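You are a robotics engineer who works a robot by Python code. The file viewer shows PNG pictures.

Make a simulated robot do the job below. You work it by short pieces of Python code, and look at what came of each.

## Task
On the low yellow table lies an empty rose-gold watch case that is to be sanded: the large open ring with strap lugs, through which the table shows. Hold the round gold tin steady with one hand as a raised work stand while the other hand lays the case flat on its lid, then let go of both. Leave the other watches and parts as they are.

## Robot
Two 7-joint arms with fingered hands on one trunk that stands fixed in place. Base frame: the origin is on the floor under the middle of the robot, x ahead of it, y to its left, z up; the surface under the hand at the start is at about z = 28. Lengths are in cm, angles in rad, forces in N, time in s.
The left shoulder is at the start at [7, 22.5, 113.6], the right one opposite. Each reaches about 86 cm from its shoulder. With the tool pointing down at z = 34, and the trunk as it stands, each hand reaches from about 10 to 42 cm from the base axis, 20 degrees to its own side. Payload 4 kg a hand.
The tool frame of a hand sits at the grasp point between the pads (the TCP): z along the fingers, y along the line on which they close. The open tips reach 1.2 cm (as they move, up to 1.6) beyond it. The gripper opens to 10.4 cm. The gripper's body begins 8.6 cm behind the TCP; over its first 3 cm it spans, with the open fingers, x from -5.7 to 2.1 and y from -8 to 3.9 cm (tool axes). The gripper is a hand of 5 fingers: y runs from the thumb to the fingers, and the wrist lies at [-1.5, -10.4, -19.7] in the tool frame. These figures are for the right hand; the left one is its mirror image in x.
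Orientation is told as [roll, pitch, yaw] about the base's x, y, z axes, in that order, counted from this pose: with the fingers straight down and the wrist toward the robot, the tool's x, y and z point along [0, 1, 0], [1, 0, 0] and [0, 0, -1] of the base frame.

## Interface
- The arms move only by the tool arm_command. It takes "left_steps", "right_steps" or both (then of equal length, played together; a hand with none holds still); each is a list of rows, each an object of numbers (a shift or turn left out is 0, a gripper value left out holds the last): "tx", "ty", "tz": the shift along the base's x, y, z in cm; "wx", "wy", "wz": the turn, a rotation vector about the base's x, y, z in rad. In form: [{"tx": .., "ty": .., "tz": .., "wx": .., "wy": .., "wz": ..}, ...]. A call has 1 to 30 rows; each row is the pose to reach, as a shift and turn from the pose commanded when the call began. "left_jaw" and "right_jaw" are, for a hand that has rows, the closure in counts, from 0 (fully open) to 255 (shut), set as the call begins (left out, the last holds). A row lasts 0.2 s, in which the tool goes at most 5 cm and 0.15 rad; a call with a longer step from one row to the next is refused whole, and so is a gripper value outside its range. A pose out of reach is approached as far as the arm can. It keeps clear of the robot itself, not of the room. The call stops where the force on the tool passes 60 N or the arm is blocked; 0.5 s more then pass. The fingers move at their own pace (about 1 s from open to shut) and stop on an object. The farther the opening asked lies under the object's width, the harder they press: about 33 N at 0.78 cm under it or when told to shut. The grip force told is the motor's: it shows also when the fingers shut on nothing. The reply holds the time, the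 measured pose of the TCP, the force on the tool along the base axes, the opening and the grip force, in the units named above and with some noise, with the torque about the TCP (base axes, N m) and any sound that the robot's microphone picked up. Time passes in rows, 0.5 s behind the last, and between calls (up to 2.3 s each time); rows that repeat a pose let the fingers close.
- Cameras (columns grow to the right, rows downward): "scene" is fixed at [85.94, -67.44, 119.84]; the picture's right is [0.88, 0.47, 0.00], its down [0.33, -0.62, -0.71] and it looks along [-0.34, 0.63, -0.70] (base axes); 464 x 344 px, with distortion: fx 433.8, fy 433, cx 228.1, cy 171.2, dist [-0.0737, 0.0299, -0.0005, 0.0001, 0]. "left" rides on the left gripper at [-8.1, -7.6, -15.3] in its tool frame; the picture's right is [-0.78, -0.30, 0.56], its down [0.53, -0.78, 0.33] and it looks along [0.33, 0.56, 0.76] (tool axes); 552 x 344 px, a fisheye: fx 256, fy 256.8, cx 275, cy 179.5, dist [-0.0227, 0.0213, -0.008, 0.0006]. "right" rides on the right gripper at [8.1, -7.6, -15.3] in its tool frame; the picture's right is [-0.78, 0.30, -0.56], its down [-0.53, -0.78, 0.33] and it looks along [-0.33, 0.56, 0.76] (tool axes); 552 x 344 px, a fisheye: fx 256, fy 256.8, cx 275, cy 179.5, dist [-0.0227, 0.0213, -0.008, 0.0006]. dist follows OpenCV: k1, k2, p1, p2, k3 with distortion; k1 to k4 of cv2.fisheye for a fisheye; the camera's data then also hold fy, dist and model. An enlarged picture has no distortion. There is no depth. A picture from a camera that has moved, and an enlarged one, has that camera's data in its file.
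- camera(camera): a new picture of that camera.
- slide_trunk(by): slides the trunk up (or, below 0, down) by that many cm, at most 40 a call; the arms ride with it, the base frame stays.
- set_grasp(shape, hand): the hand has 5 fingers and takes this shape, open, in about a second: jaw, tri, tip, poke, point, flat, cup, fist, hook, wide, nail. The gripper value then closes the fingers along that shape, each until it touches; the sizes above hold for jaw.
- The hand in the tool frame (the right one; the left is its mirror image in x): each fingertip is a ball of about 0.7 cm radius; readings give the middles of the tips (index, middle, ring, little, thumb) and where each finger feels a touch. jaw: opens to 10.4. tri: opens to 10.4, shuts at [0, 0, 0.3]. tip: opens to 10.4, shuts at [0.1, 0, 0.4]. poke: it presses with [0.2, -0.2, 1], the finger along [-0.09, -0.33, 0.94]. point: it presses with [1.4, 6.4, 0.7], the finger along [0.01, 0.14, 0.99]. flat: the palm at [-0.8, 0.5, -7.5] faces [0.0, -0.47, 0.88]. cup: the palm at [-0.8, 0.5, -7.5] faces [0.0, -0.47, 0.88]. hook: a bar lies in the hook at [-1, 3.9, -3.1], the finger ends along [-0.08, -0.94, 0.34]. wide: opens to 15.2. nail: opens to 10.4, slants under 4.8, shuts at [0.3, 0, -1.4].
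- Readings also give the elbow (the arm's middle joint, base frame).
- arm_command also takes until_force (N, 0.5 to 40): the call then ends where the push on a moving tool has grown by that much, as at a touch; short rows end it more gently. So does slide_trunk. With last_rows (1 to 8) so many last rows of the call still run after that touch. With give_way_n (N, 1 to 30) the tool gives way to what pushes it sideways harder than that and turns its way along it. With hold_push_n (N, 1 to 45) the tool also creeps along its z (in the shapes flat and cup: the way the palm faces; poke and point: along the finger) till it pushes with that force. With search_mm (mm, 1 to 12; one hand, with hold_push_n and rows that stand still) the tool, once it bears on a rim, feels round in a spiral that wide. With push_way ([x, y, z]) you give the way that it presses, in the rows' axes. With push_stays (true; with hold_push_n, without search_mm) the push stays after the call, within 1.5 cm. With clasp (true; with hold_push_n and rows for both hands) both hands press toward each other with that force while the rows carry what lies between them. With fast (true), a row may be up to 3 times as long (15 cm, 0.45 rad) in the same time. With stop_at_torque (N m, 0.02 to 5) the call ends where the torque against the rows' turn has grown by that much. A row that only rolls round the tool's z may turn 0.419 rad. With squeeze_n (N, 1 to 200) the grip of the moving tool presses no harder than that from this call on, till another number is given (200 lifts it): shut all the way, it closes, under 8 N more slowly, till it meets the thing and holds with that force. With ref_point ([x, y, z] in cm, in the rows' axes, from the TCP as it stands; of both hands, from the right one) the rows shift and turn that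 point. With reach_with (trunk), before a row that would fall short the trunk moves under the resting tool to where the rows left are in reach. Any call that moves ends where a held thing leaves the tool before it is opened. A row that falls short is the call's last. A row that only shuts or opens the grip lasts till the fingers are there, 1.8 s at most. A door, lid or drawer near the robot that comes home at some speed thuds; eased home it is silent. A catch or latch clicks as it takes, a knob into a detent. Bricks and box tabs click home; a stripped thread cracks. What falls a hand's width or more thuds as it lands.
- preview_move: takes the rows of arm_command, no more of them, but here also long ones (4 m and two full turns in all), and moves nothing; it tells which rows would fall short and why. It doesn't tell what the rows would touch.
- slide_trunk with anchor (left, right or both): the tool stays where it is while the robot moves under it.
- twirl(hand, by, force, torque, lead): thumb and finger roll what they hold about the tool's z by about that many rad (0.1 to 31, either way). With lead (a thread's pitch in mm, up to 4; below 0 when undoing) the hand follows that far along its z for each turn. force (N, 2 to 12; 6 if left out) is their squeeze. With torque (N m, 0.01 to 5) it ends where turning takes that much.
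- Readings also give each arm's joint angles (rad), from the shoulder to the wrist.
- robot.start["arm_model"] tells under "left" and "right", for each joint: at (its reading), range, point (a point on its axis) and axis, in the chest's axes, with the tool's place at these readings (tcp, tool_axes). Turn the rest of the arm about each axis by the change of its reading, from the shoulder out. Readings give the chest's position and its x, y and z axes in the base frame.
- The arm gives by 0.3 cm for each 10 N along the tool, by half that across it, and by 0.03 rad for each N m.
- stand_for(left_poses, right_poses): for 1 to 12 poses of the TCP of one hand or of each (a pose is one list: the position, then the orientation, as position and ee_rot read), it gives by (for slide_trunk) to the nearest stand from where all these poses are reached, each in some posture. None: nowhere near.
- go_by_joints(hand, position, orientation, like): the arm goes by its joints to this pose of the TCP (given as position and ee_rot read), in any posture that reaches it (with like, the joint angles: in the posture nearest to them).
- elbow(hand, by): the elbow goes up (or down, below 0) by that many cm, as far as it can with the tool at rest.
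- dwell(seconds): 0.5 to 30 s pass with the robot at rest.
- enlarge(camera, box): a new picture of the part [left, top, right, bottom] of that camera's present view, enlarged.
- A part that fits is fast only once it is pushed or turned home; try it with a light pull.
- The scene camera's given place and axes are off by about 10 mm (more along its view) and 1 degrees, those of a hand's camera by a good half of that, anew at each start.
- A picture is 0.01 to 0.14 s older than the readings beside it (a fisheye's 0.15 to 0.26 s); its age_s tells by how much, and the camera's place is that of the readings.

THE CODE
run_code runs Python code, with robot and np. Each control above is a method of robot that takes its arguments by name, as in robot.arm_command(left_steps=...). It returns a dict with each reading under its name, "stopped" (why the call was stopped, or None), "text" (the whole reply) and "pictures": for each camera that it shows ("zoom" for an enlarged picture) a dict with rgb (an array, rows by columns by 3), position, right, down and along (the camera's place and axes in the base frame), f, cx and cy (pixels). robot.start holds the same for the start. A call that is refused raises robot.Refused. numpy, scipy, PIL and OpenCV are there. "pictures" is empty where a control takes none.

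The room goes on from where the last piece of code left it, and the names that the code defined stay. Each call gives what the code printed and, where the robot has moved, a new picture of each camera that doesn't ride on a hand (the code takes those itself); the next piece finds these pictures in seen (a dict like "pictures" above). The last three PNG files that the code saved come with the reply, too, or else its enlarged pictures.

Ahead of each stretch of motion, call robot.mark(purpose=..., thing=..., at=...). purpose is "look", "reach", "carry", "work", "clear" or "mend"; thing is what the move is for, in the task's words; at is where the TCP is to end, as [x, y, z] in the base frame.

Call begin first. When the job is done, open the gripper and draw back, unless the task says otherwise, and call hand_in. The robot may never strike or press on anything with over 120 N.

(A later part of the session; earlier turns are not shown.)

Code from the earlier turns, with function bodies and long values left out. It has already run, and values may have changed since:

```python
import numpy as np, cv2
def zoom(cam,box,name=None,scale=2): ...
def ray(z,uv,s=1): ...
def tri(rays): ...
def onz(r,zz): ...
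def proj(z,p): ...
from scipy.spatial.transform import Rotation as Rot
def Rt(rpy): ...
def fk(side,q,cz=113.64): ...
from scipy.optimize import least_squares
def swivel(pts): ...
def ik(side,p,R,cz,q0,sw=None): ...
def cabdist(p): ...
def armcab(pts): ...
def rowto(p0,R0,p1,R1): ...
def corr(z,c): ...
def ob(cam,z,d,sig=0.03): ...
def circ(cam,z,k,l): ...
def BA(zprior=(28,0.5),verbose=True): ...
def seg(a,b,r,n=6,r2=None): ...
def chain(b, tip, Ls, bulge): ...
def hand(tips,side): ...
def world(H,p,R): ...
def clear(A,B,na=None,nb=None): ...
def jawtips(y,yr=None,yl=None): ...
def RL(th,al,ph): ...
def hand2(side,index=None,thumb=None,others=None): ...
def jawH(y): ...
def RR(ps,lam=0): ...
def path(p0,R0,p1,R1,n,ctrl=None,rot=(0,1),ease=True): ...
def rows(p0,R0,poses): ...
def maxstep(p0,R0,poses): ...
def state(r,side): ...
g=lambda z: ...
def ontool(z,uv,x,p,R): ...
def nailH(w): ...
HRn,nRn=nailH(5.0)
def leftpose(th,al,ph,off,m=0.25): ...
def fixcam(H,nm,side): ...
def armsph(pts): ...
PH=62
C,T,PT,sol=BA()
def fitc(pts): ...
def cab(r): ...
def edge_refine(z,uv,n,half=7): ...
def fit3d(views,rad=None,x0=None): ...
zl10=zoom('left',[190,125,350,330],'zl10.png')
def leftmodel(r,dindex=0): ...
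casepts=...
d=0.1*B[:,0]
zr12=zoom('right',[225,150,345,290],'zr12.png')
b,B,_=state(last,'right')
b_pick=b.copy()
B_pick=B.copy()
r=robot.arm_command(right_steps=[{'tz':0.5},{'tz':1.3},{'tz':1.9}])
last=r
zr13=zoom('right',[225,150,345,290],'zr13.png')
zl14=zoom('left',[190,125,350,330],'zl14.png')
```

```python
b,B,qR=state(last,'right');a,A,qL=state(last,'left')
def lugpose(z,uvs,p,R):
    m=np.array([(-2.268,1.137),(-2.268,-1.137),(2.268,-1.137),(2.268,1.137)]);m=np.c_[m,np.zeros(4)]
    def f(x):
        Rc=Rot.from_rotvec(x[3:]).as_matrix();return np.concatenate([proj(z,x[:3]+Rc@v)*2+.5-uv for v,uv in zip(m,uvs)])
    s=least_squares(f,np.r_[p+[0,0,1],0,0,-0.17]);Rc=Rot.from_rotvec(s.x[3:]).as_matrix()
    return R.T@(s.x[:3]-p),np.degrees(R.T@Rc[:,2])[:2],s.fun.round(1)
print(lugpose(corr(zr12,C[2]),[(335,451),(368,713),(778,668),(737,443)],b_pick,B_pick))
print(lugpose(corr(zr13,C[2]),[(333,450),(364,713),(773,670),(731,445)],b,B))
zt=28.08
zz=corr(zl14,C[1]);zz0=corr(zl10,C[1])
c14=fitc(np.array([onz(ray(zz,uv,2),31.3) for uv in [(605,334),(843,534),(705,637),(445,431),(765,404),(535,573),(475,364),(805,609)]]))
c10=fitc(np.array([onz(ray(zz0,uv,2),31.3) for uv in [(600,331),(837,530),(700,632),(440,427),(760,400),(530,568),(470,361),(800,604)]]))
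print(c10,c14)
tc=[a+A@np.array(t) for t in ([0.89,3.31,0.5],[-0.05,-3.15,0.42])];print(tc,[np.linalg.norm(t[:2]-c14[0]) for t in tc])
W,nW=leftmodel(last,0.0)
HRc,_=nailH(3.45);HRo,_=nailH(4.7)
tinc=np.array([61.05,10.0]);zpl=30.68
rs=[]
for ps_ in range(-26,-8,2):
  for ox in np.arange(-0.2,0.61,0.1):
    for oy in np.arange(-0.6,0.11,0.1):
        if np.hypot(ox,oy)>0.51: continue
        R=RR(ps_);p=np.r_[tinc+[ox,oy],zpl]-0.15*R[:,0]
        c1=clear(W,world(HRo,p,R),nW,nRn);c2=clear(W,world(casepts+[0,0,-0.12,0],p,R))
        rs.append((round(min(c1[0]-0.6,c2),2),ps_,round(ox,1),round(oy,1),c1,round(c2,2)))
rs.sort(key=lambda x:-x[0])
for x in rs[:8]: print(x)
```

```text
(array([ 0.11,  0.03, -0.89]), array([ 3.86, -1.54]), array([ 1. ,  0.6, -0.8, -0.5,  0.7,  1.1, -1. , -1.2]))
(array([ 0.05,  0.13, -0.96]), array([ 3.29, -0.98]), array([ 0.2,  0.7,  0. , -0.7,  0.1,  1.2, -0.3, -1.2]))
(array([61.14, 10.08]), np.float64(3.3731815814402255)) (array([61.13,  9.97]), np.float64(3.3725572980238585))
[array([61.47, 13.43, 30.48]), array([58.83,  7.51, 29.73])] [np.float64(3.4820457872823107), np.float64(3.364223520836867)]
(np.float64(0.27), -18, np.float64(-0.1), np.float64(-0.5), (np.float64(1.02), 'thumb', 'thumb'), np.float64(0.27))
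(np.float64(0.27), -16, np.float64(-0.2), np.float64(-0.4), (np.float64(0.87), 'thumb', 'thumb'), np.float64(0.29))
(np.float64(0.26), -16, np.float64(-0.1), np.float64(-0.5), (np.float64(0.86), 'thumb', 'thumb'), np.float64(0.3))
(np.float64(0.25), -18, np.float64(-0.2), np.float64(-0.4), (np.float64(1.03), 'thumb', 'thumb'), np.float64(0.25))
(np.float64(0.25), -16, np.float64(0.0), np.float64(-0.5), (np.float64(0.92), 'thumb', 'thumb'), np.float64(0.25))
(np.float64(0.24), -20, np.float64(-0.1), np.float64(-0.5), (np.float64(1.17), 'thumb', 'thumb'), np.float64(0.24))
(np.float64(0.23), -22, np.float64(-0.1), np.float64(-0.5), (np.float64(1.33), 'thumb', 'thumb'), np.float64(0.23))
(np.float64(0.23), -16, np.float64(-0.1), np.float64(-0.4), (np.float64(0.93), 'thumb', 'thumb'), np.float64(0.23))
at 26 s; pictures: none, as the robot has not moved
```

```python
PS=-18;Rp=RR(PS);tgt=np.r_[tinc+[0.0,-0.5],zpl]-0.1*Rp[:,0]
pre=tgt+[0.35,-0.35,1.0]
n=14
PR=path(b,B,pre,Rp,n,ctrl=[b+[-1.0,3.5,3.0],pre+[3.0,-2.5,2.6]],rot=(-0.0,0.88))
print(maxstep(b,B,PR),pre)
q=qR.copy();AL=armsph(fk('left',qL,74.9)[2]);ok=True
tinS=np.array([np.r_[tinc+rr*np.array([np.cos(t),np.sin(t)]),31.0+dz,0.2] for rr,dz in((3.25,0),(2,0.15),(1,.2)) for t in np.linspace(0,6.28,40)])
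for pp,Rq in PR:
    q,e=ik('right',pp,Rq,74.9,q,-0.62);pb=fk('right',q,74.9)[2];WR=world(HRc,pp,Rq);WC=world(casepts+[0,0,-0.12,0],pp,Rq)
    c=clear(W,WR,nW,nRn);v=(c[0],clear(W,WC),clear(W,armsph(pb)),armcab(pb),clear(tinS,np.r_[WR,WC]))
    print(pp,round(e,2),'hands',float(c[0]),c[1:],'case-L %.1f Lhand-Rarm %.1f cab %.1f tin %.1f'%v[1:])
    ok&=v[0]>0.8 and v[1]>0.6 and v[2]>1.2 and v[3]>6 and v[4]>0.6
pv=robot.preview_move(right_steps=rows(b,B,PR))['text'];print(pv,ok)
if ok and pv.startswith('every'):
    robot.mark(purpose='carry',thing='rose-gold watch case',at=[float(v) for v in tgt])
    r=robot.arm_command(right_steps=rows(b,B,PR));print(r['text']);last=r;print(cab(r))
    zr15=zoom('right',[190,110,370,310],'zr15.png')
    zl15=zoom('left',[190,110,400,330],'zl15.png')
    zs15=zoom('scene',[195,125,315,225],'zs15.png')
```

```text
(np.float64(1.5433111954322676), 0.11844316366251706) [61.37  9.05 31.68]
[68.62 -3.35 29.44] 0.0 hands 9.24 ('cam', 'cam') case-L 11.2 Lhand-Rarm 16.0 cab 6.1 tin 9.3
[68.39 -2.69 29.93] 0.0 hands 8.36 ('cam', 'cam') case-L 10.5 Lhand-Rarm 15.1 cab 5.9 tin 8.5
[68.08 -1.83 30.47] 0.0 hands 7.53 ('cam', 'cam') case-L 9.8 Lhand-Rarm 13.9 cab 5.8 tin 7.6
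[67.65 -0.8  31.04] 0.0 hands 6.98 ('cam', 'cam') case-L 9.0 Lhand-Rarm 12.4 cab 6.0 tin 6.5
[67.13  0.39 31.6 ] 0.0 hands 6.96 ('cam', 'cam') case-L 8.2 Lhand-Rarm 10.6 cab 6.5 tin 5.3
[66.51  1.67 32.08] 0.0 hands 7.44 ('thumb', 'thumb') case-L 7.3 Lhand-Rarm 8.8 cab 7.3 tin 4.2
[65.81  2.99 32.47] 0.0 hands 5.92 ('thumb', 'thumb') case-L 6.2 Lhand-Rarm 7.0 cab 8.4 tin 3.3
[65.07  4.29 32.72] 0.0 hands 4.51 ('thumb', 'thumb') case-L 5.4 Lhand-Rarm 5.5 cab 9.7 tin 2.7
[64.32  5.51 32.83] 0.0 hands 3.44 ('thumb', 'thumb') case-L 4.7 Lhand-Rarm 4.3 cab 11.1 tin 2.3
[63.58  6.58 32.78] 0.0 hands 2.68 ('thumb', 'thumb') case-L 3.6 Lhand-Rarm 3.4 cab 12.4 tin 2.1
[62.88  7.48 32.6 ] 0.0 hands 2.28 ('thumb', 'thumb') case-L 2.7 Lhand-Rarm 2.9 cab 13.7 tin 1.9
[62.27  8.19 32.32] 0.0 hands 2.0 ('thumb', 'thumb') case-L 1.8 Lhand-Rarm 2.7 cab 14.6 tin 1.6
[61.76  8.71 31.99] 0.0 hands 1.7 ('thumb', 'thumb') case-L 1.1 Lhand-Rarm 2.4 cab 14.9 tin 1.3
[61.37  9.05 31.68] 0.0 hands 1.48 ('thumb', 'thumb') case-L 0.7 Lhand-Rarm 2.1 cab 15.1 tin 1.0
every row is in reach
right fingertips at the last pose, as now bent (base frame): [[63.8, 8.6, 33.0], [60.9, 8.4, 37.4], [60.1, 7.0, 38.1], [59.7, 5.8, 38.6], [59.1, 10.1, 33.2]] False
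at 26 s; pictures: scene
```

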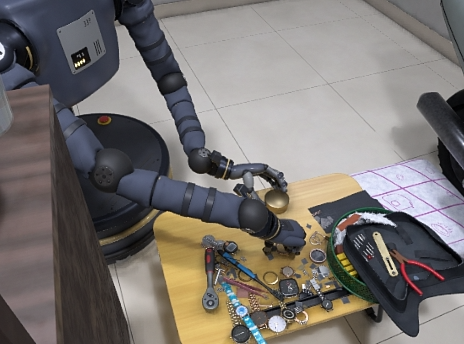

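```python
PR=path(b,B,pre,Rp,n,ctrl=[b+[0.6,4.5,1.6],pre+[3.6,-2.5,3.0]],rot=(-0.0,0.88))
print(maxstep(b,B,PR),pre)
q=qR.copy();ok=True
for pp,Rq in PR:
    q,e=ik('right',pp,Rq,74.9,q,-0.62);pb=fk('right',q,74.9)[2];WR=world(HRc,pp,Rq);WC=world(casepts+[0,0,-0.12,0],pp,Rq)
    c=clear(W,WR,nW,nRn);v=(c[0],clear(W,WC),clear(W,armsph(pb)),armcab(pb),clear(tinS,np.r_[WR,WC]))
    print(pp,round(e,2),round(q[3],2),'hands',float(c[0]),'case-L %.1f Lhand-Rarm %.1f cab %.1f tin %.1f'%v[1:])
    ok&=v[0]>0.8 and v[1]>0.6 and v[2]>1.2 and v[3]>6.4 and v[4]>0.6
pv=robot.preview_move(right_steps=rows(b,B,PR))['text'];print(pv,ok)
if ok and pv.startswith('every'):
    robot.mark(purpose='carry',thing='rose-gold watch case',at=[float(v) for v in tgt])
    r=robot.arm_command(right_steps=rows(b,B,PR));print(r['text']);last=r;print(cab(r))
    zr15=zoom('right',[190,110,370,310],'zr15.png')
    zl15=zoom('left',[190,110,400,330],'zl15.png')
    zs15=zoom('scene',[195,125,315,225],'zs15.png')
```

```text
(np.float64(1.5464298111085757), 0.11844316366251706) [61.37  9.05 31.68]
[68.81 -3.23 29.28] 0.0 0.6 hands 9.33 case-L 11.2 Lhand-Rarm 15.9 cab 6.5 tin 9.3
[68.8  -2.45 29.6 ] 0.0 0.66 hands 8.57 case-L 10.6 Lhand-Rarm 14.9 cab 6.5 tin 8.5
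[68.67 -1.48 30.01] 0.0 0.72 hands 7.9 case-L 10.0 Lhand-Rarm 13.7 cab 6.7 tin 7.6
[68.4  -0.38 30.51] 0.0 0.79 hands 7.54 case-L 9.3 Lhand-Rarm 12.2 cab 7.0 tin 6.5
[67.97  0.83 31.06] 0.0 0.84 hands 7.65 case-L 8.6 Lhand-Rarm 10.5 cab 7.6 tin 5.3
[67.37  2.1  31.6 ] 0.0 0.88 hands 7.27 case-L 7.5 Lhand-Rarm 8.7 cab 8.3 tin 4.2
[66.64  3.37 32.09] 0.0 0.91 hands 5.87 case-L 6.5 Lhand-Rarm 7.0 cab 9.2 tin 3.3
[65.81  4.59 32.48] 0.0 0.93 hands 4.66 case-L 5.7 Lhand-Rarm 5.5 cab 10.3 tin 2.6
[64.92  5.72 32.71] 0.0 0.92 hands 3.66 case-L 4.8 Lhand-Rarm 4.4 cab 11.5 tin 2.3
[64.04  6.71 32.76] 0.0 0.9 hands 2.98 case-L 3.7 Lhand-Rarm 3.6 cab 12.7 tin 2.2
[63.2   7.55 32.64] 0.0 0.87 hands 2.56 case-L 2.8 Lhand-Rarm 3.1 cab 13.9 tin 2.0
[62.46  8.22 32.37] 0.0 0.84 hands 2.18 case-L 1.9 Lhand-Rarm 2.8 cab 14.7 tin 1.6
[61.84  8.71 32.03] 0.0 0.84 hands 1.78 case-L 1.2 Lhand-Rarm 2.4 cab 14.9 tin 1.3
[61.37  9.05 31.68] 0.0 0.85 hands 1.48 case-L 0.7 Lhand-Rarm 2.1 cab 15.1 tin 1.0
every row is in reach
right fingertips at the last pose, as now bent (base frame): [[63.8, 8.6, 33.0], [60.9, 8.4, 37.4], [60.1, 7.0, 38.1], [59.7, 5.8, 38.6], [59.1, 10.1, 33.2]] True
time_s: 29.6
left_position: [59.9, 10.36, 30.69]
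left_ee_rot: [-1.009, -0.244, 1.084]
left_force: [-0.4, -1.0, 0.3]
left_torque: [0.04, -0.02, 0.0]
left_opening: 5.66
left_grip_force: 1.2
left_shape: jaw
left_fingertips: [[-0.62, 3.44, 0.42], [1.13, 3.69, 0.47], [2.58, 3.15, 0.0], [4.31, 3.28, -1.23], [-0.09, -3.54, 0.28]]
left_touch: [[-0.16, 3.28, 0.65], [0.91, 3.15, 0.57], -, -, [-0.06, -3.01, 0.47]]
left_joint angles: [0.25, 0.216, -0.846, 1.405, -1.007, -1.054, 2.611]
left_elbow: [16.24, 28.22, 43.8]
right_position: [61.51, 9.06, 31.75]
right_ee_rot: [-0.002, -0.002, -0.313]
right_force: [0.0, 0.5, -0.7]
right_torque: [-0.01, 0.0, 0.01]
right_opening: 3.34
right_grip_force: 5.2
right_shape: nail
right_fingertips: [[0.24, 2.36, -1.39], [-0.95, -0.23, -5.76], [-2.45, -0.58, -6.42], [-3.76, -0.55, -6.94], [0.17, -2.47, -1.48]]
right_touch: [[0.09, 1.85, -1.32], -, -, -, [0.06, -2.06, -1.2]]
right_joint angles: [0.953, -0.202, -1.299, 0.836, 0.215, -1.311, 1.447]
right_elbow: [33.03, -14.06, 57.0]
right joints allow a turn about the tool's z of: [0.175, -1.745]
trunk travel left (down, up): [-24.4, 69.6]
chest position: [-0.1, 0.01, 74.94]
chest axes: [[1.0, 0.0, -0.0001], [0.0, 1.0, -0.0001], [0.0001, 0.0001, 1.0]]
(np.float64(-0.96), np.float64(13.3))
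at 30 s; pictures: scene, zr15.png, zl15.png, zs15.png
```

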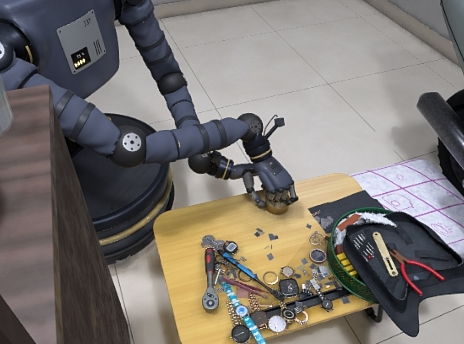

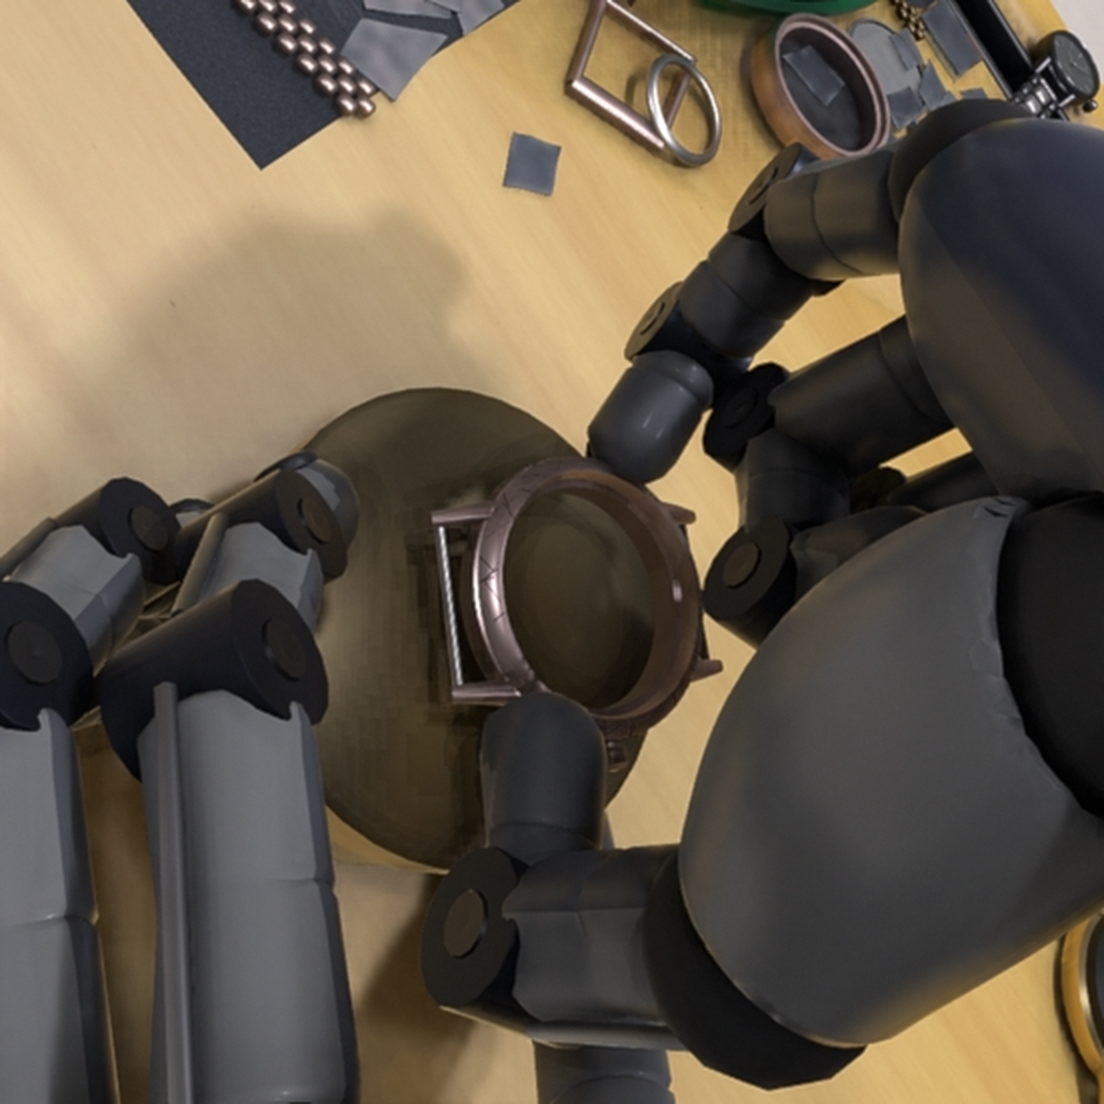

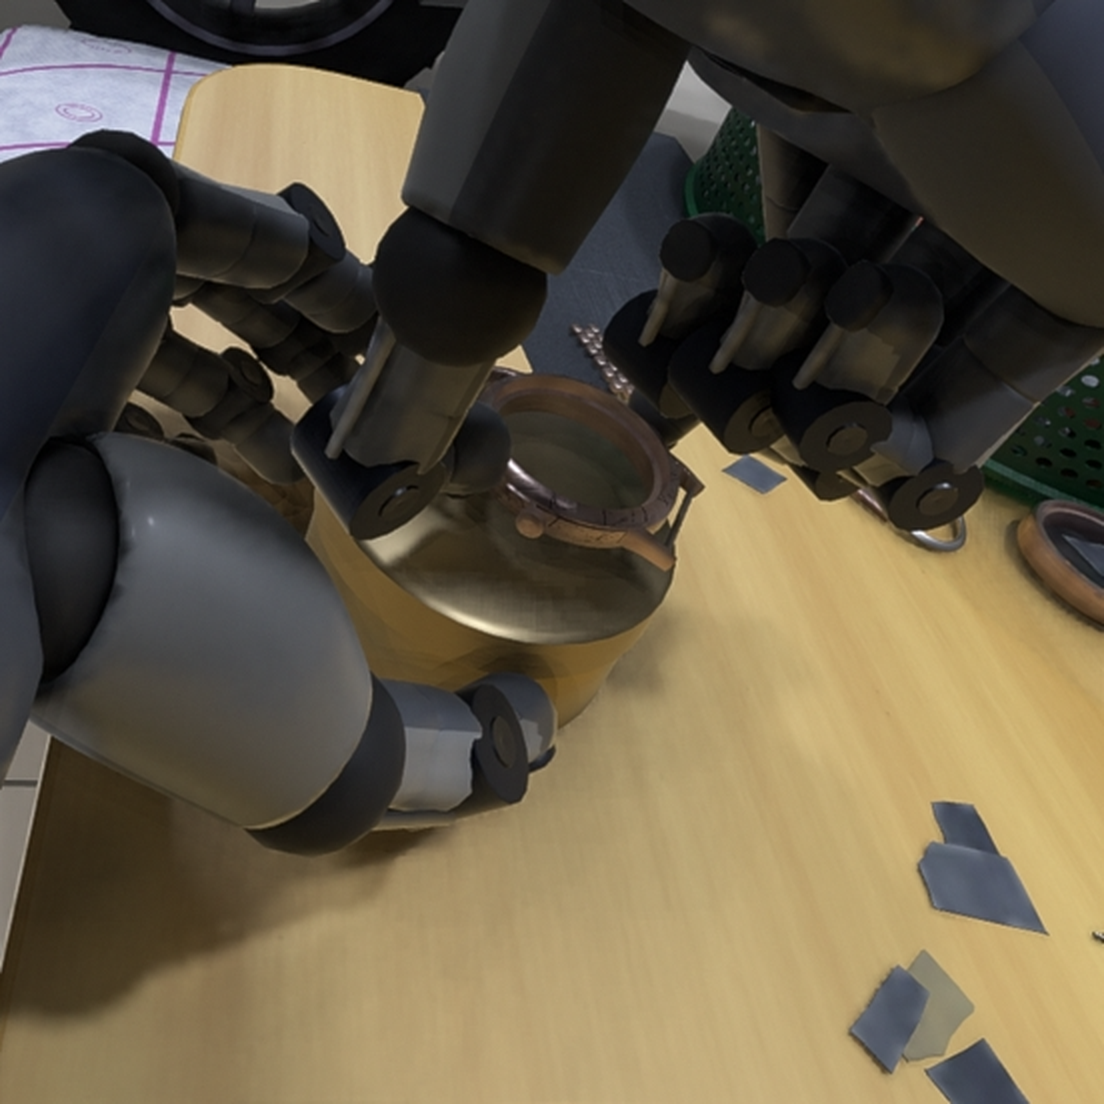

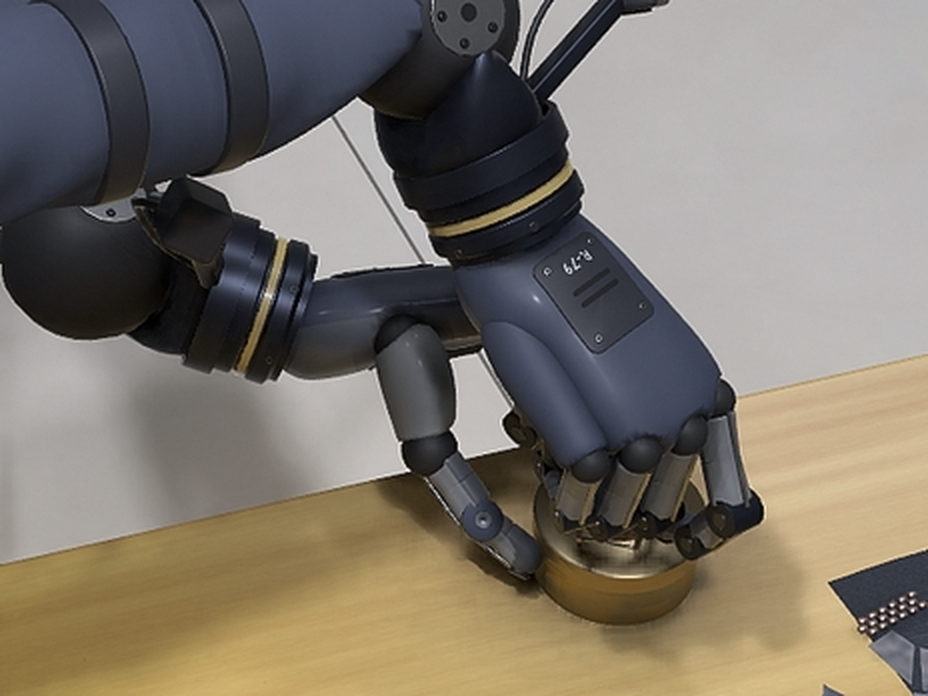

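```python
b,B,qR=state(last,'right');a,A,qL=state(last,'left')
zz=corr(zr15,C[2]);zzl=corr(zl15,C[1])
ptsR=[(430,387),(312,440),(580,452),(330,808),(440,866),(628,778),(510,405),(365,402)]
ptsL=[(560,644),(450,617),(640,622),(675,565),(370,555)]
for h in (31.1,31.2,31.3): print(h,fitc(np.array([onz(ray(zz,uv,2),h) for uv in ptsR])),fitc(np.array([onz(ray(zzl,uv,2),h) for uv in ptsL])))
x,s=fit3d([(zz,ptsR),(zzl,ptsL)]);print(x[:3],np.degrees(x[3:5]),x[5],s)
lp=lugpose(zz,[(432,517),(452,692),(721,666),(694,517)],b,B);print(lp,b+B@lp[0])
for nm,u1,u2 in (('lugC',(721,666),(671,567)),('lugD',(694,517),(699,487)),('crown',(617,755),(530,524))):
    p,e=tri([ray(zz,u1,2),ray(zzl,u2,2)]);print(nm,p,B.T@(p-b),np.array(e))
idx=a+A@np.array(last['left_fingertips'][0]);print('index',idx,proj(zz,idx)*2)
```

```text
31.1 (array([61.47,  9.95]), np.float64(3.4721147234315883)) (array([61.62,  9.93]), np.float64(3.42650399093058))
31.2 (array([61.45, 10.01]), np.float64(3.4496392502287376)) (array([61.5 ,  9.89]), np.float64(3.3998605614285586))
31.3 (array([61.42, 10.07]), np.float64(3.427163777026737)) (array([61.38,  9.86]), np.float64(3.3732171319273427))
[61.48  9.97 31.18] [1.46 0.07] 3.468278046319641 0.02647811191788969
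(array([ 0.06,  0.1 , -0.85]), array([ 2.43, -0.46]), array([ 0.2,  0.6, -0.1, -0.5,  0.1,  1. , -0.3, -1. ])) [61.62  9.09 32.6 ]
lugC [61.01  6.57 32.61] [-2.53  0.29 -0.85] [0.02 0.02]
lugD [63.16  7.16 32.75] [-1.3   2.16 -0.99] [0. 0.]
crown [59.5   8.6  32.76] [-1.06 -1.77 -1.02] [0.02 0.02]
index [62.03 12.93 31.81] [313.83 522.85]
at 30 s; pictures: none, as the robot has not moved
```

```python
tinc=np.array([61.46,9.96])
ph=np.radians(PH);ex=np.array([np.cos(ph),np.sin(ph),0]);ey=np.array([-np.sin(ph),np.cos(ph),0])
for t in last['left_fingertips']:
    d=a+A@np.array(t)-np.r_[tinc,zt];print('now',round(d@ex,2),round(d@ey,2),round(d[2],2),'r',round(np.hypot(*d[:2]),2))
def ltips(ym,yt,yi): return [[-0.62,yi,0.42],[1.11,ym,0.37],[2.62,yi-0.3,0.0],[4.3,yi-0.15,-1.25],[0,-yt,0.27]]
lugs=casepts+[0,0,-0.12,0]
for s in (0.7,0.9,1.1,1.3):
    def f(x):
        p=a-s*ey+x[0]*ex;t=ltips(x[1],x[1],x[1])
        return [np.linalg.norm((p+A@np.array(t[1]))[:2]-tinc)-4.01,np.linalg.norm((p+A@np.array(t[4]))[:2]-tinc)-3.88]
    x=least_squares(f,[0,3.8]).x;p=a-s*ey+x[0]*ex;t=ltips(x[1],x[1],x[1]-0.25)
    dd=[p+A@np.array(v)-np.r_[tinc,zt] for v in t]
    ang=[np.degrees(np.arctan2(d@ey,abs(d@ex))) for d in dd]
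    W2,nW=leftmodel(dict(left_fingertips=t,left_position=p,left_ee_rot=last['left_ee_rot']))
    rs=[]
    for ps_ in (-24,-22,-20,-18,-16):
      for ox in np.arange(-0.2,0.61,0.1):
        for oy in np.arange(-0.6,0.11,0.1):
            if np.hypot(ox,oy)>0.56: continue
            R=RR(ps_);pp=np.r_[tinc+[ox,oy],zpl]-0.1*R[:,0]
            c1=clear(W2,world(HRo,pp,R),nW,nRn);c2=clear(W2,world(lugs,pp,R));rs.append((round(min(c1[0]-0.5,c2),2),ps_,round(ox,1),round(oy,1),float(c1[0]),c1[1:],round(c2,2)))
    rs.sort(key=lambda x:-x[0])
    q,e=ik('right',pp,RR(rs[0][1]),74.9,qR);
    print(s,x,'angles',np.array(ang),'radii',np.array([np.hypot(*d[:2]) for d in dd]),'now gap',clear(W2,world(HRc,b,B)).round(2),clear(W2,world(lugs,b,B)).round(2),'arm',clear(W2,armsph(fk('right',q,74.9)[2])).round(2));print('    ',rs[0],rs[1])
```

```text
now 2.89 0.89 3.73 r 3.02
now 3.49 1.78 2.33 r 3.92
now 3.2 2.95 1.25 r 4.35
now 3.52 4.91 0.5 r 6.04
now -3.8 1.27 1.68 r 4.0
0.7 [0.23 3.83] angles [ 3.27 16.68 32.45 47.33  9.34] radii [3.26 4.01 4.23 5.74 3.88] now gap 1.14 0.84 arm 2.49
     (np.float64(0.49), -20, np.float64(-0.2), np.float64(-0.5), 0.99, ('thumb', 'thumb'), np.float64(0.52)) (np.float64(0.48), -22, np.float64(-0.2), np.float64(-0.5), 1.1, ('palm', 'thumb'), np.float64(0.48))
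0.9 [0.24 3.87] angles [-0.24 13.72 29.73 45.55  6.36] radii [3.31 4.01 4.17 5.63 3.88] now gap 1.06 0.88 arm 2.51
     (np.float64(0.51), -20, np.float64(-0.1), np.float64(-0.4), 1.01, ('palm', 'thumb'), np.float64(0.51)) (np.float64(0.5), -20, np.float64(0.0), np.float64(-0.5), 1.05, ('thumb', 'thumb'), np.float64(0.5))
1.1 [0.26 3.9 ] angles [-3.65 10.8  27.01 43.77  3.39] radii [3.36 4.01 4.11 5.52 3.88] now gap 1.01 0.89 arm 2.53
     (np.float64(0.53), -20, np.float64(0.1), np.float64(-0.5), 1.04, ('palm', 'thumb'), np.float64(0.53)) (np.float64(0.48), -20, np.float64(0.0), np.float64(-0.5), 0.98, ('palm', 'thumb'), np.float64(0.61))
1.3 [0.27 3.92] angles [-6.97  7.9  24.28 42.    0.44] radii [3.41 4.01 4.06 5.41 3.88] now gap 0.93 0.91 arm 2.39
     (np.float64(0.5), -18, np.float64(0.3), np.float64(-0.4), 1.0, ('palm', 'thumb'), np.float64(0.5)) (np.float64(0.47), -16, np.float64(0.3), np.float64(-0.3), 0.97, ('thumb', 'thumb'), np.float64(0.52))
at 30 s; pictures: none, as the robot has not moved
```

```python
sh=-1.25*ey+0.26*ex
robot.mark(purpose='mend',thing='round gold tin (grip it across its widest line)',at=[float(v) for v in a+sh])
r=robot.arm_command(left_steps=[dict(tx=float(sh[0]*k),ty=float(sh[1]*k)) for k in (0,0.35,0.75,1)],left_jaw=82)
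print(r['stopped'],r['left_position'],r['left_force'],r['left_opening'],r.get('left_touch'),r['right_force'])
if r['stopped'] is None and np.linalg.norm(r['left_force'])<3:
    r=robot.arm_command(left_steps=[{'tx':0}]*3,left_jaw=114,squeeze_n=5)
print(r['text']);last=r
zr16=zoom('right',[190,110,370,310],'zr16.png')
zl16=zoom('left',[190,110,400,330],'zl16.png')
zs16=zoom('scene',[225,155,305,220],'zs16.png')
```

```text
None [61.14, 9.95, 30.77] [-0.1, -0.3, 0.9] 7.23 None [-0.6, 0.4, -0.6]
time_s: 32.9
left_position: [61.13, 9.94, 30.78]
left_ee_rot: [-1.009, -0.242, 1.084]
left_force: [0.5, 0.2, 0.5]
left_mean force: [0.12, 0.0, 0.05]
left_torque: [0.0, -0.03, -0.01]
left_opening: 6.2
left_grip_force: 5.3
left_shape: jaw
left_fingertips: [[-0.6, 3.53, 0.4], [1.09, 3.87, 0.49], [2.71, 3.23, 0.06], [4.32, 3.41, -1.25], [-0.08, -3.92, 0.3]]
left_touch: [[-0.1, 3.34, 0.7], [1.02, 3.36, 0.36], -, -, [0.14, -3.27, 0.5]]
left_joint angles: [0.278, 0.194, -0.841, 1.36, -1.005, -1.037, 2.613]
left_elbow: [17.19, 27.54, 43.78]
right_position: [61.51, 9.04, 31.75]
right_ee_rot: [-0.002, -0.002, -0.313]
right_force: [-0.4, -0.4, 0.1]
right_mean force: [0.39, -0.1, -0.25]
right_torque: [0.0, -0.01, -0.01]
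right_opening: 3.34
right_grip_force: 3.3
right_shape: nail
right_fingertips: [[0.25, 2.33, -1.38], [-0.95, -0.27, -5.41], [-2.55, -0.58, -6.21], [-3.52, -0.68, -6.68], [0.02, -2.62, -1.43]]
right_touch: [[0.04, 1.89, -1.11], -, -, -, [-0.15, -2.01, -0.72]]
right_joint angles: [0.953, -0.201, -1.297, 0.836, 0.215, -1.311, 1.445]
right_elbow: [33.03, -14.06, 57.0]
left joints allow a turn about the tool's z of: [3.665, -0.873]
trunk travel left (down, up): [-24.4, 69.6]
chest position: [-0.1, 0.01, 74.94]
chest axes: [[1.0, 0.0, -0.0002], [0.0, 1.0, -0.0001], [0.0002, 0.0001, 1.0]]
at 33 s; pictures: scene, zr16.png, zl16.png, zs16.png
```

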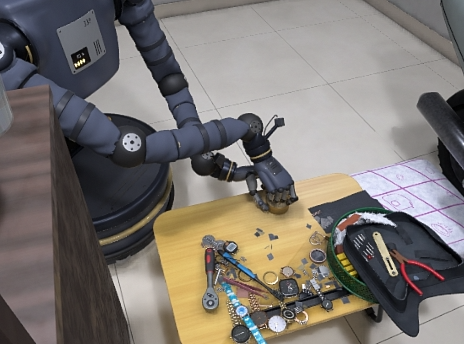

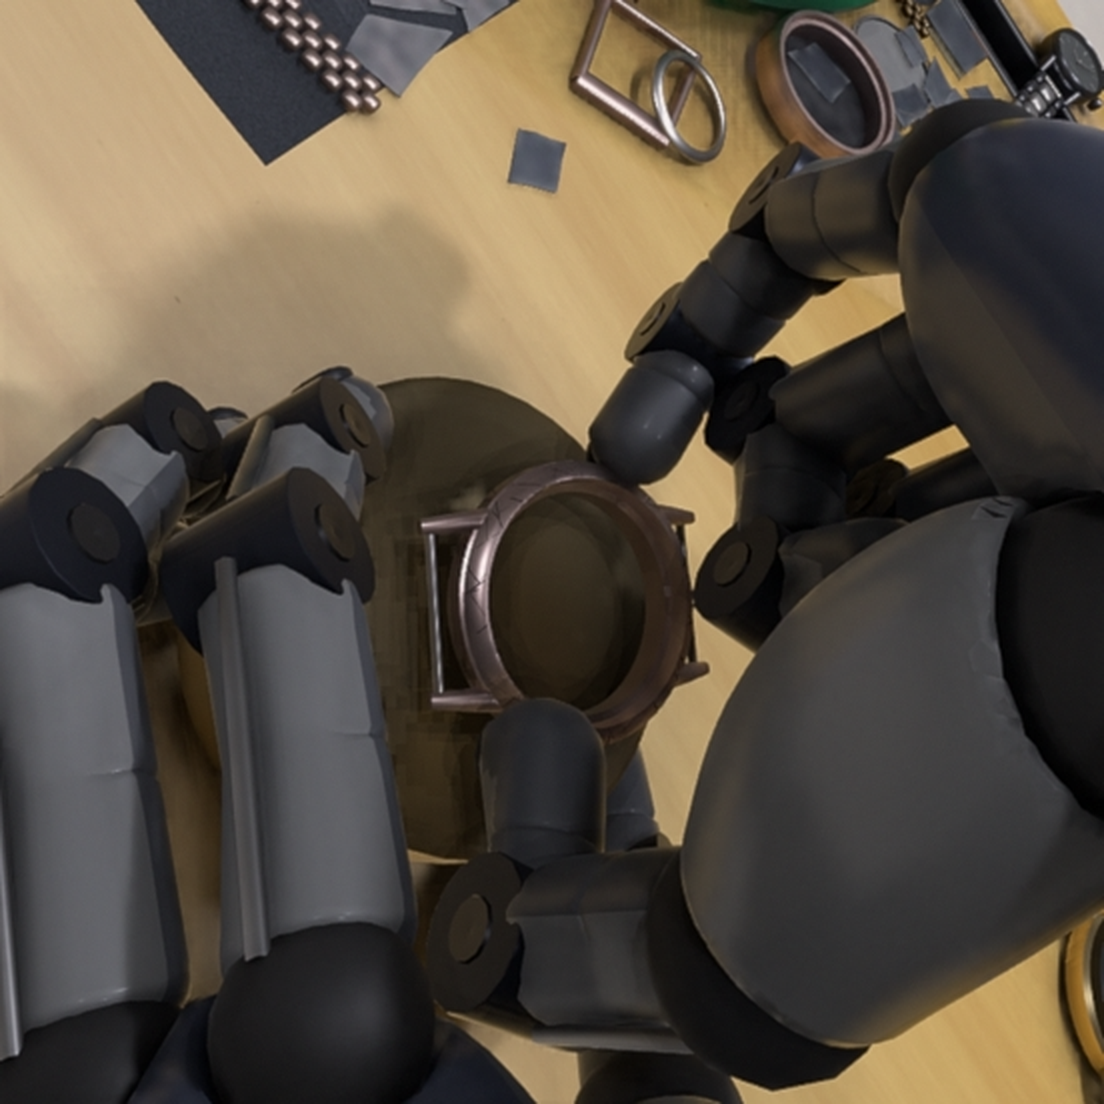

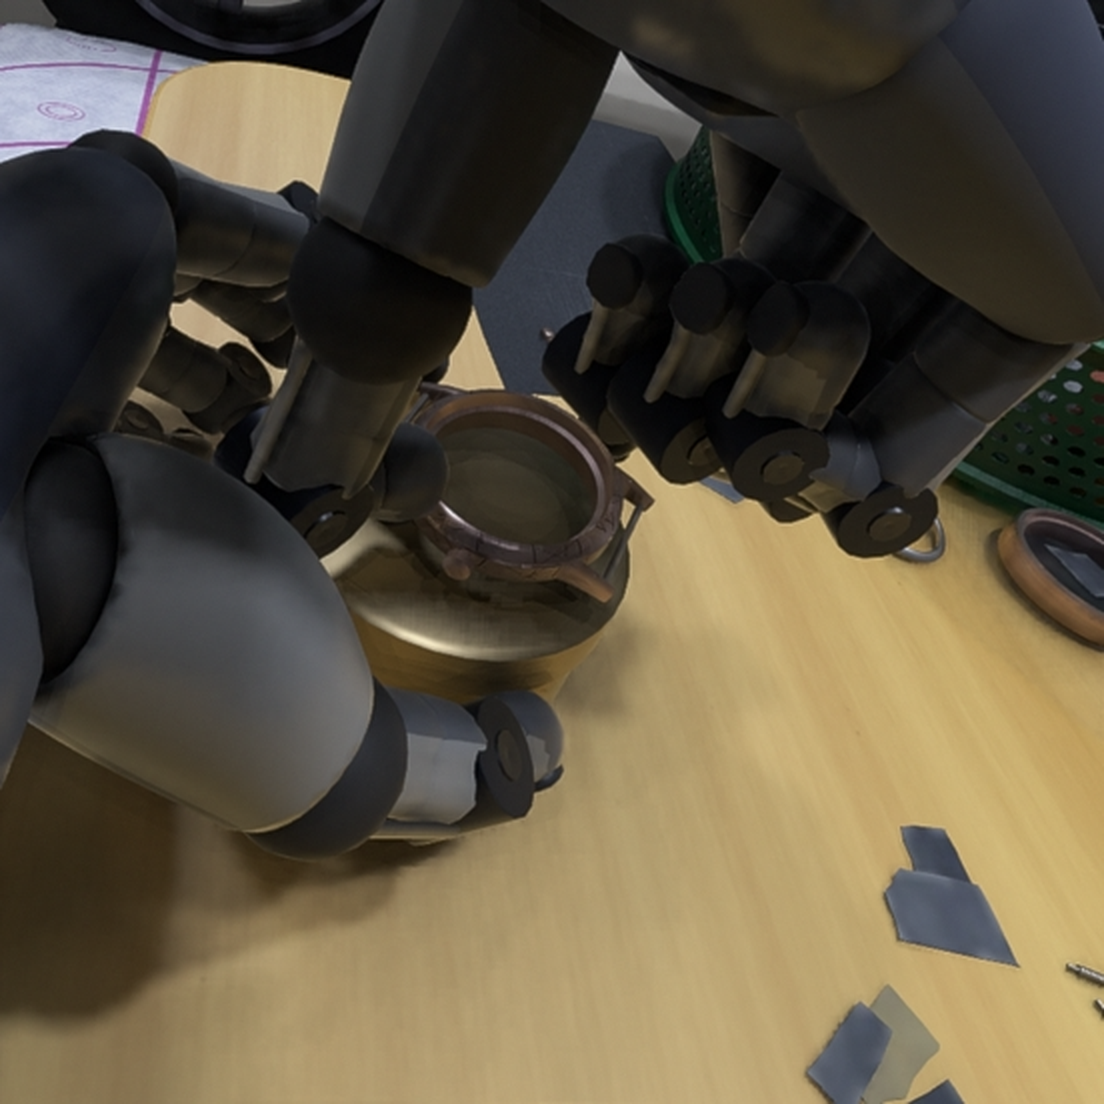

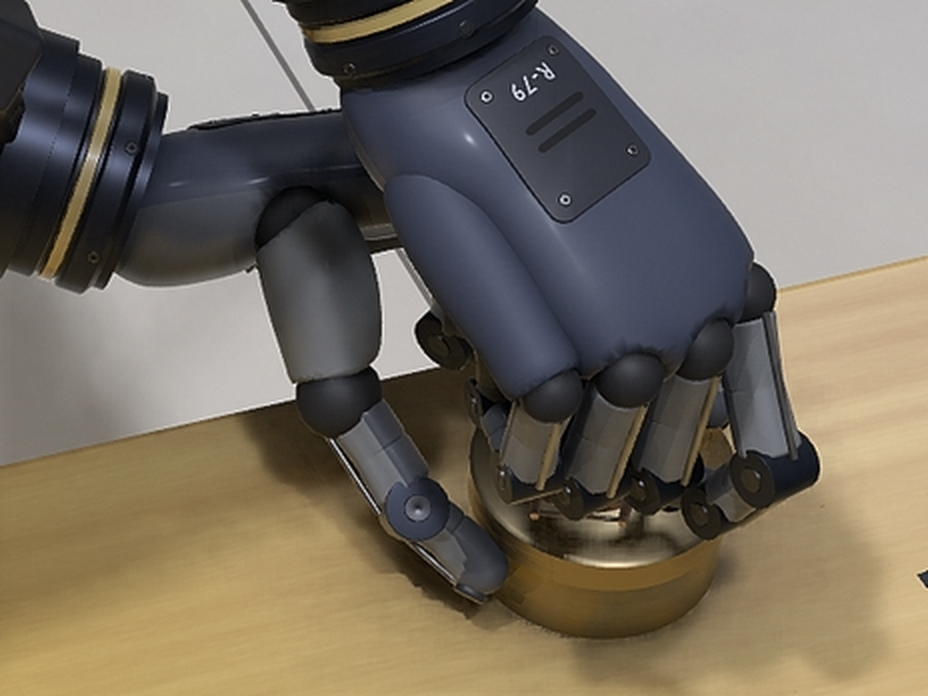

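```python
b,B,qR=state(last,'right');a,A,qL=state(last,'left')
zz=corr(zr16,C[2]);zzl=corr(zl16,C[1])
ptsR=[(430,377),(385,384),(580,448),(440,858),(628,772),(510,397)]
ptsL=[(500,660),(400,637),(590,637),(629,570),(350,610)]
for h in (31.1,31.2,31.3): print(h,fitc(np.array([onz(ray(zz,uv,2),h) for uv in ptsR])),fitc(np.array([onz(ray(zzl,uv,2),h) for uv in ptsL])))
x,s=fit3d([(zz,ptsR),(zzl,ptsL)]);print(x[:3],np.degrees(x[3:5]),x[5],s)
lp=lugpose(zz,[(421,526),(432,703),(708,668),(694,517)],b,B);print(lp,b+B@lp[0])
LP={}
for nm,u1,u2 in (('lugC',(708,668),(609,598)),('lugD',(694,517),(651,502)),('lugA',(421,526),(421,385))):
    p,e=tri([ray(zz,u1,2),ray(zzl,u2,2)]);LP[nm]=p;print(nm,p,B.T@(p-b),np.array(e))
nn=np.cross(LP['lugD']-LP['lugC'],LP['lugA']-LP['lugC']);nn/=np.linalg.norm(nn)*np.sign(nn[2]);print('normal',np.degrees(nn[:2]),np.degrees((B.T@nn)[:2]),'centre',(LP['lugA']+LP['lugC'])/2)
W,nW=leftmodel(last);cin=(LP['lugA']+LP['lugC'])/2
for off in ((0.1,-0.35),(0.2,-0.4),(0.25,-0.3),(0.1,-0.2)):
    d=np.r_[x[:2]+off-cin[:2],-1.0];print(off,d,clear(W,world(HRo,b+d,B),nW,nRn),clear(W,world(lugs+[-.1,0,.1,0],b+d,B)).round(2))
```

```text
31.1 (array([61.58,  9.98]), np.float64(3.4925461895238885)) (array([61.67,  9.95]), np.float64(3.4579243931731067))
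31.2 (array([61.55, 10.04]), np.float64(3.4699378119124273)) (array([61.56,  9.91]), np.float64(3.4310794588001934))
31.3 (array([61.52, 10.1 ]), np.float64(3.4473294343019996)) (array([61.46,  9.87]), np.float64(3.404234524426493))
[61.62  9.99 31.07] [2.05 0.75] 3.5161480921652117 0.007306301546529957
(array([ 0.12,  0.  , -0.69]), array([ 0.4 , -9.58]), array([ 0.6,  0.8, -0.3, -0.7,  0.3,  1.4, -0.5, -1.5])) [61.55  9.16 32.44]
lugC [61.02  6.52 32.25] [-2.55  0.31 -0.49] [0.05 0.05]
lugD [63.19  7.1  32.66] [-1.33  2.19 -0.9 ] [0.02 0.02]
lugA [62.13 11.67 32.45] [ 2.69 -0.22 -0.7 ] [0.01 0.01]
normal [-10.75   0.12] [ -3.31 -10.15] centre [61.57  9.09 32.35]
(0.1, -0.35) [ 0.15  0.55 -1.  ] (np.float64(0.83), 'palm', 'thumb') 0.41
(0.2, -0.4) [ 0.25  0.5  -1.  ] (np.float64(0.94), 'palm', 'thumb') 0.34
(0.25, -0.3) [ 0.3  0.6 -1. ] (np.float64(0.89), 'palm', 'thumb') 0.26
(0.1, -0.2) [ 0.15  0.7  -1.  ] (np.float64(0.72), 'palm', 'thumb') 0.36
at 33 s; pictures: none, as the robot has not moved
```

```python
w=0.07*B[:,0];d=np.array([0.18,0.5])
st_=[dict(tx=float(d[0]*k),ty=float(d[1]*k),tz=z,wx=float(w[0]*k),wy=float(w[1]*k)) for k,z in [(0.55,-0.08),(1,-0.25)]+[(1,-0.25-0.16*i) for i in range(1,9)]]
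robot.mark(purpose='carry',thing='rose-gold watch case',at=[float(b[0]+d[0]),float(b[1]+d[1]),30.8])
r=robot.arm_command(right_steps=st_,until_force=2);print(r['text']);last=r
zr17=zoom('right',[190,110,370,310],'zr17.png')
zl17=zoom('left',[225,160,365,290],'zl17.png')
zs17=zoom('scene',[250,180,300,220],'zs17.png')
```

```text
time_s: 34.7
left_position: [61.13, 9.94, 30.77]
left_ee_rot: [-1.009, -0.242, 1.084]
left_force: [-0.3, 0.4, 0.5]
left_torque: [-0.01, 0.0, 0.03]
left_opening: 6.23
left_grip_force: 5.0
left_shape: jaw
left_fingertips: [[-0.6, 3.53, 0.4], [1.09, 3.87, 0.49], [2.71, 3.23, 0.06], [4.32, 3.41, -1.25], [-0.08, -3.92, 0.3]]
left_touch: [[-0.06, 3.31, 0.77], [0.95, 3.43, 0.37], -, -, [0.14, -3.24, 0.37]]
left_joint angles: [0.278, 0.195, -0.841, 1.365, -1.002, -1.038, 2.609]
left_elbow: [17.03, 27.51, 43.68]
right_position: [61.65, 9.56, 30.92]
right_ee_rot: [-0.006, 0.071, -0.314]
right_force: [-0.9, -0.9, 1.1]
right_torque: [0.01, 0.01, 0.02]
right_opening: 3.4
right_grip_force: 3.2
right_shape: nail
right_fingertips: [[0.18, 2.35, -1.31], [-0.95, -0.27, -5.41], [-2.55, -0.58, -6.21], [-3.52, -0.68, -6.68], [0.09, -2.57, -1.49]]
right_touch: [[-0.05, 1.89, -1.12], -, -, -, [0.02, -2.0, -0.77]]
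right_joint angles: [1.03, -0.232, -1.41, 0.731, 0.422, -1.251, 1.447]
right_elbow: [34.3, -12.9, 58.75]
right joints allow a turn about the tool's z of: [0.0, -1.571]
trunk travel left (down, up): [-24.3, 69.7]
chest position: [0.07, 0.0, 74.73]
chest axes: [[1.0, 0.0, -0.0002], [0.0, 1.0, -0.0001], [0.0002, 0.0001, 1.0]]
stopped in row 7 (right hand): the force on the tool changed by as much as was asked; the commanded pose now lies on the row's line, as far along as the tool got
at 35 s; pictures: scene, zr17.png, zl17.png, zs17.png
```

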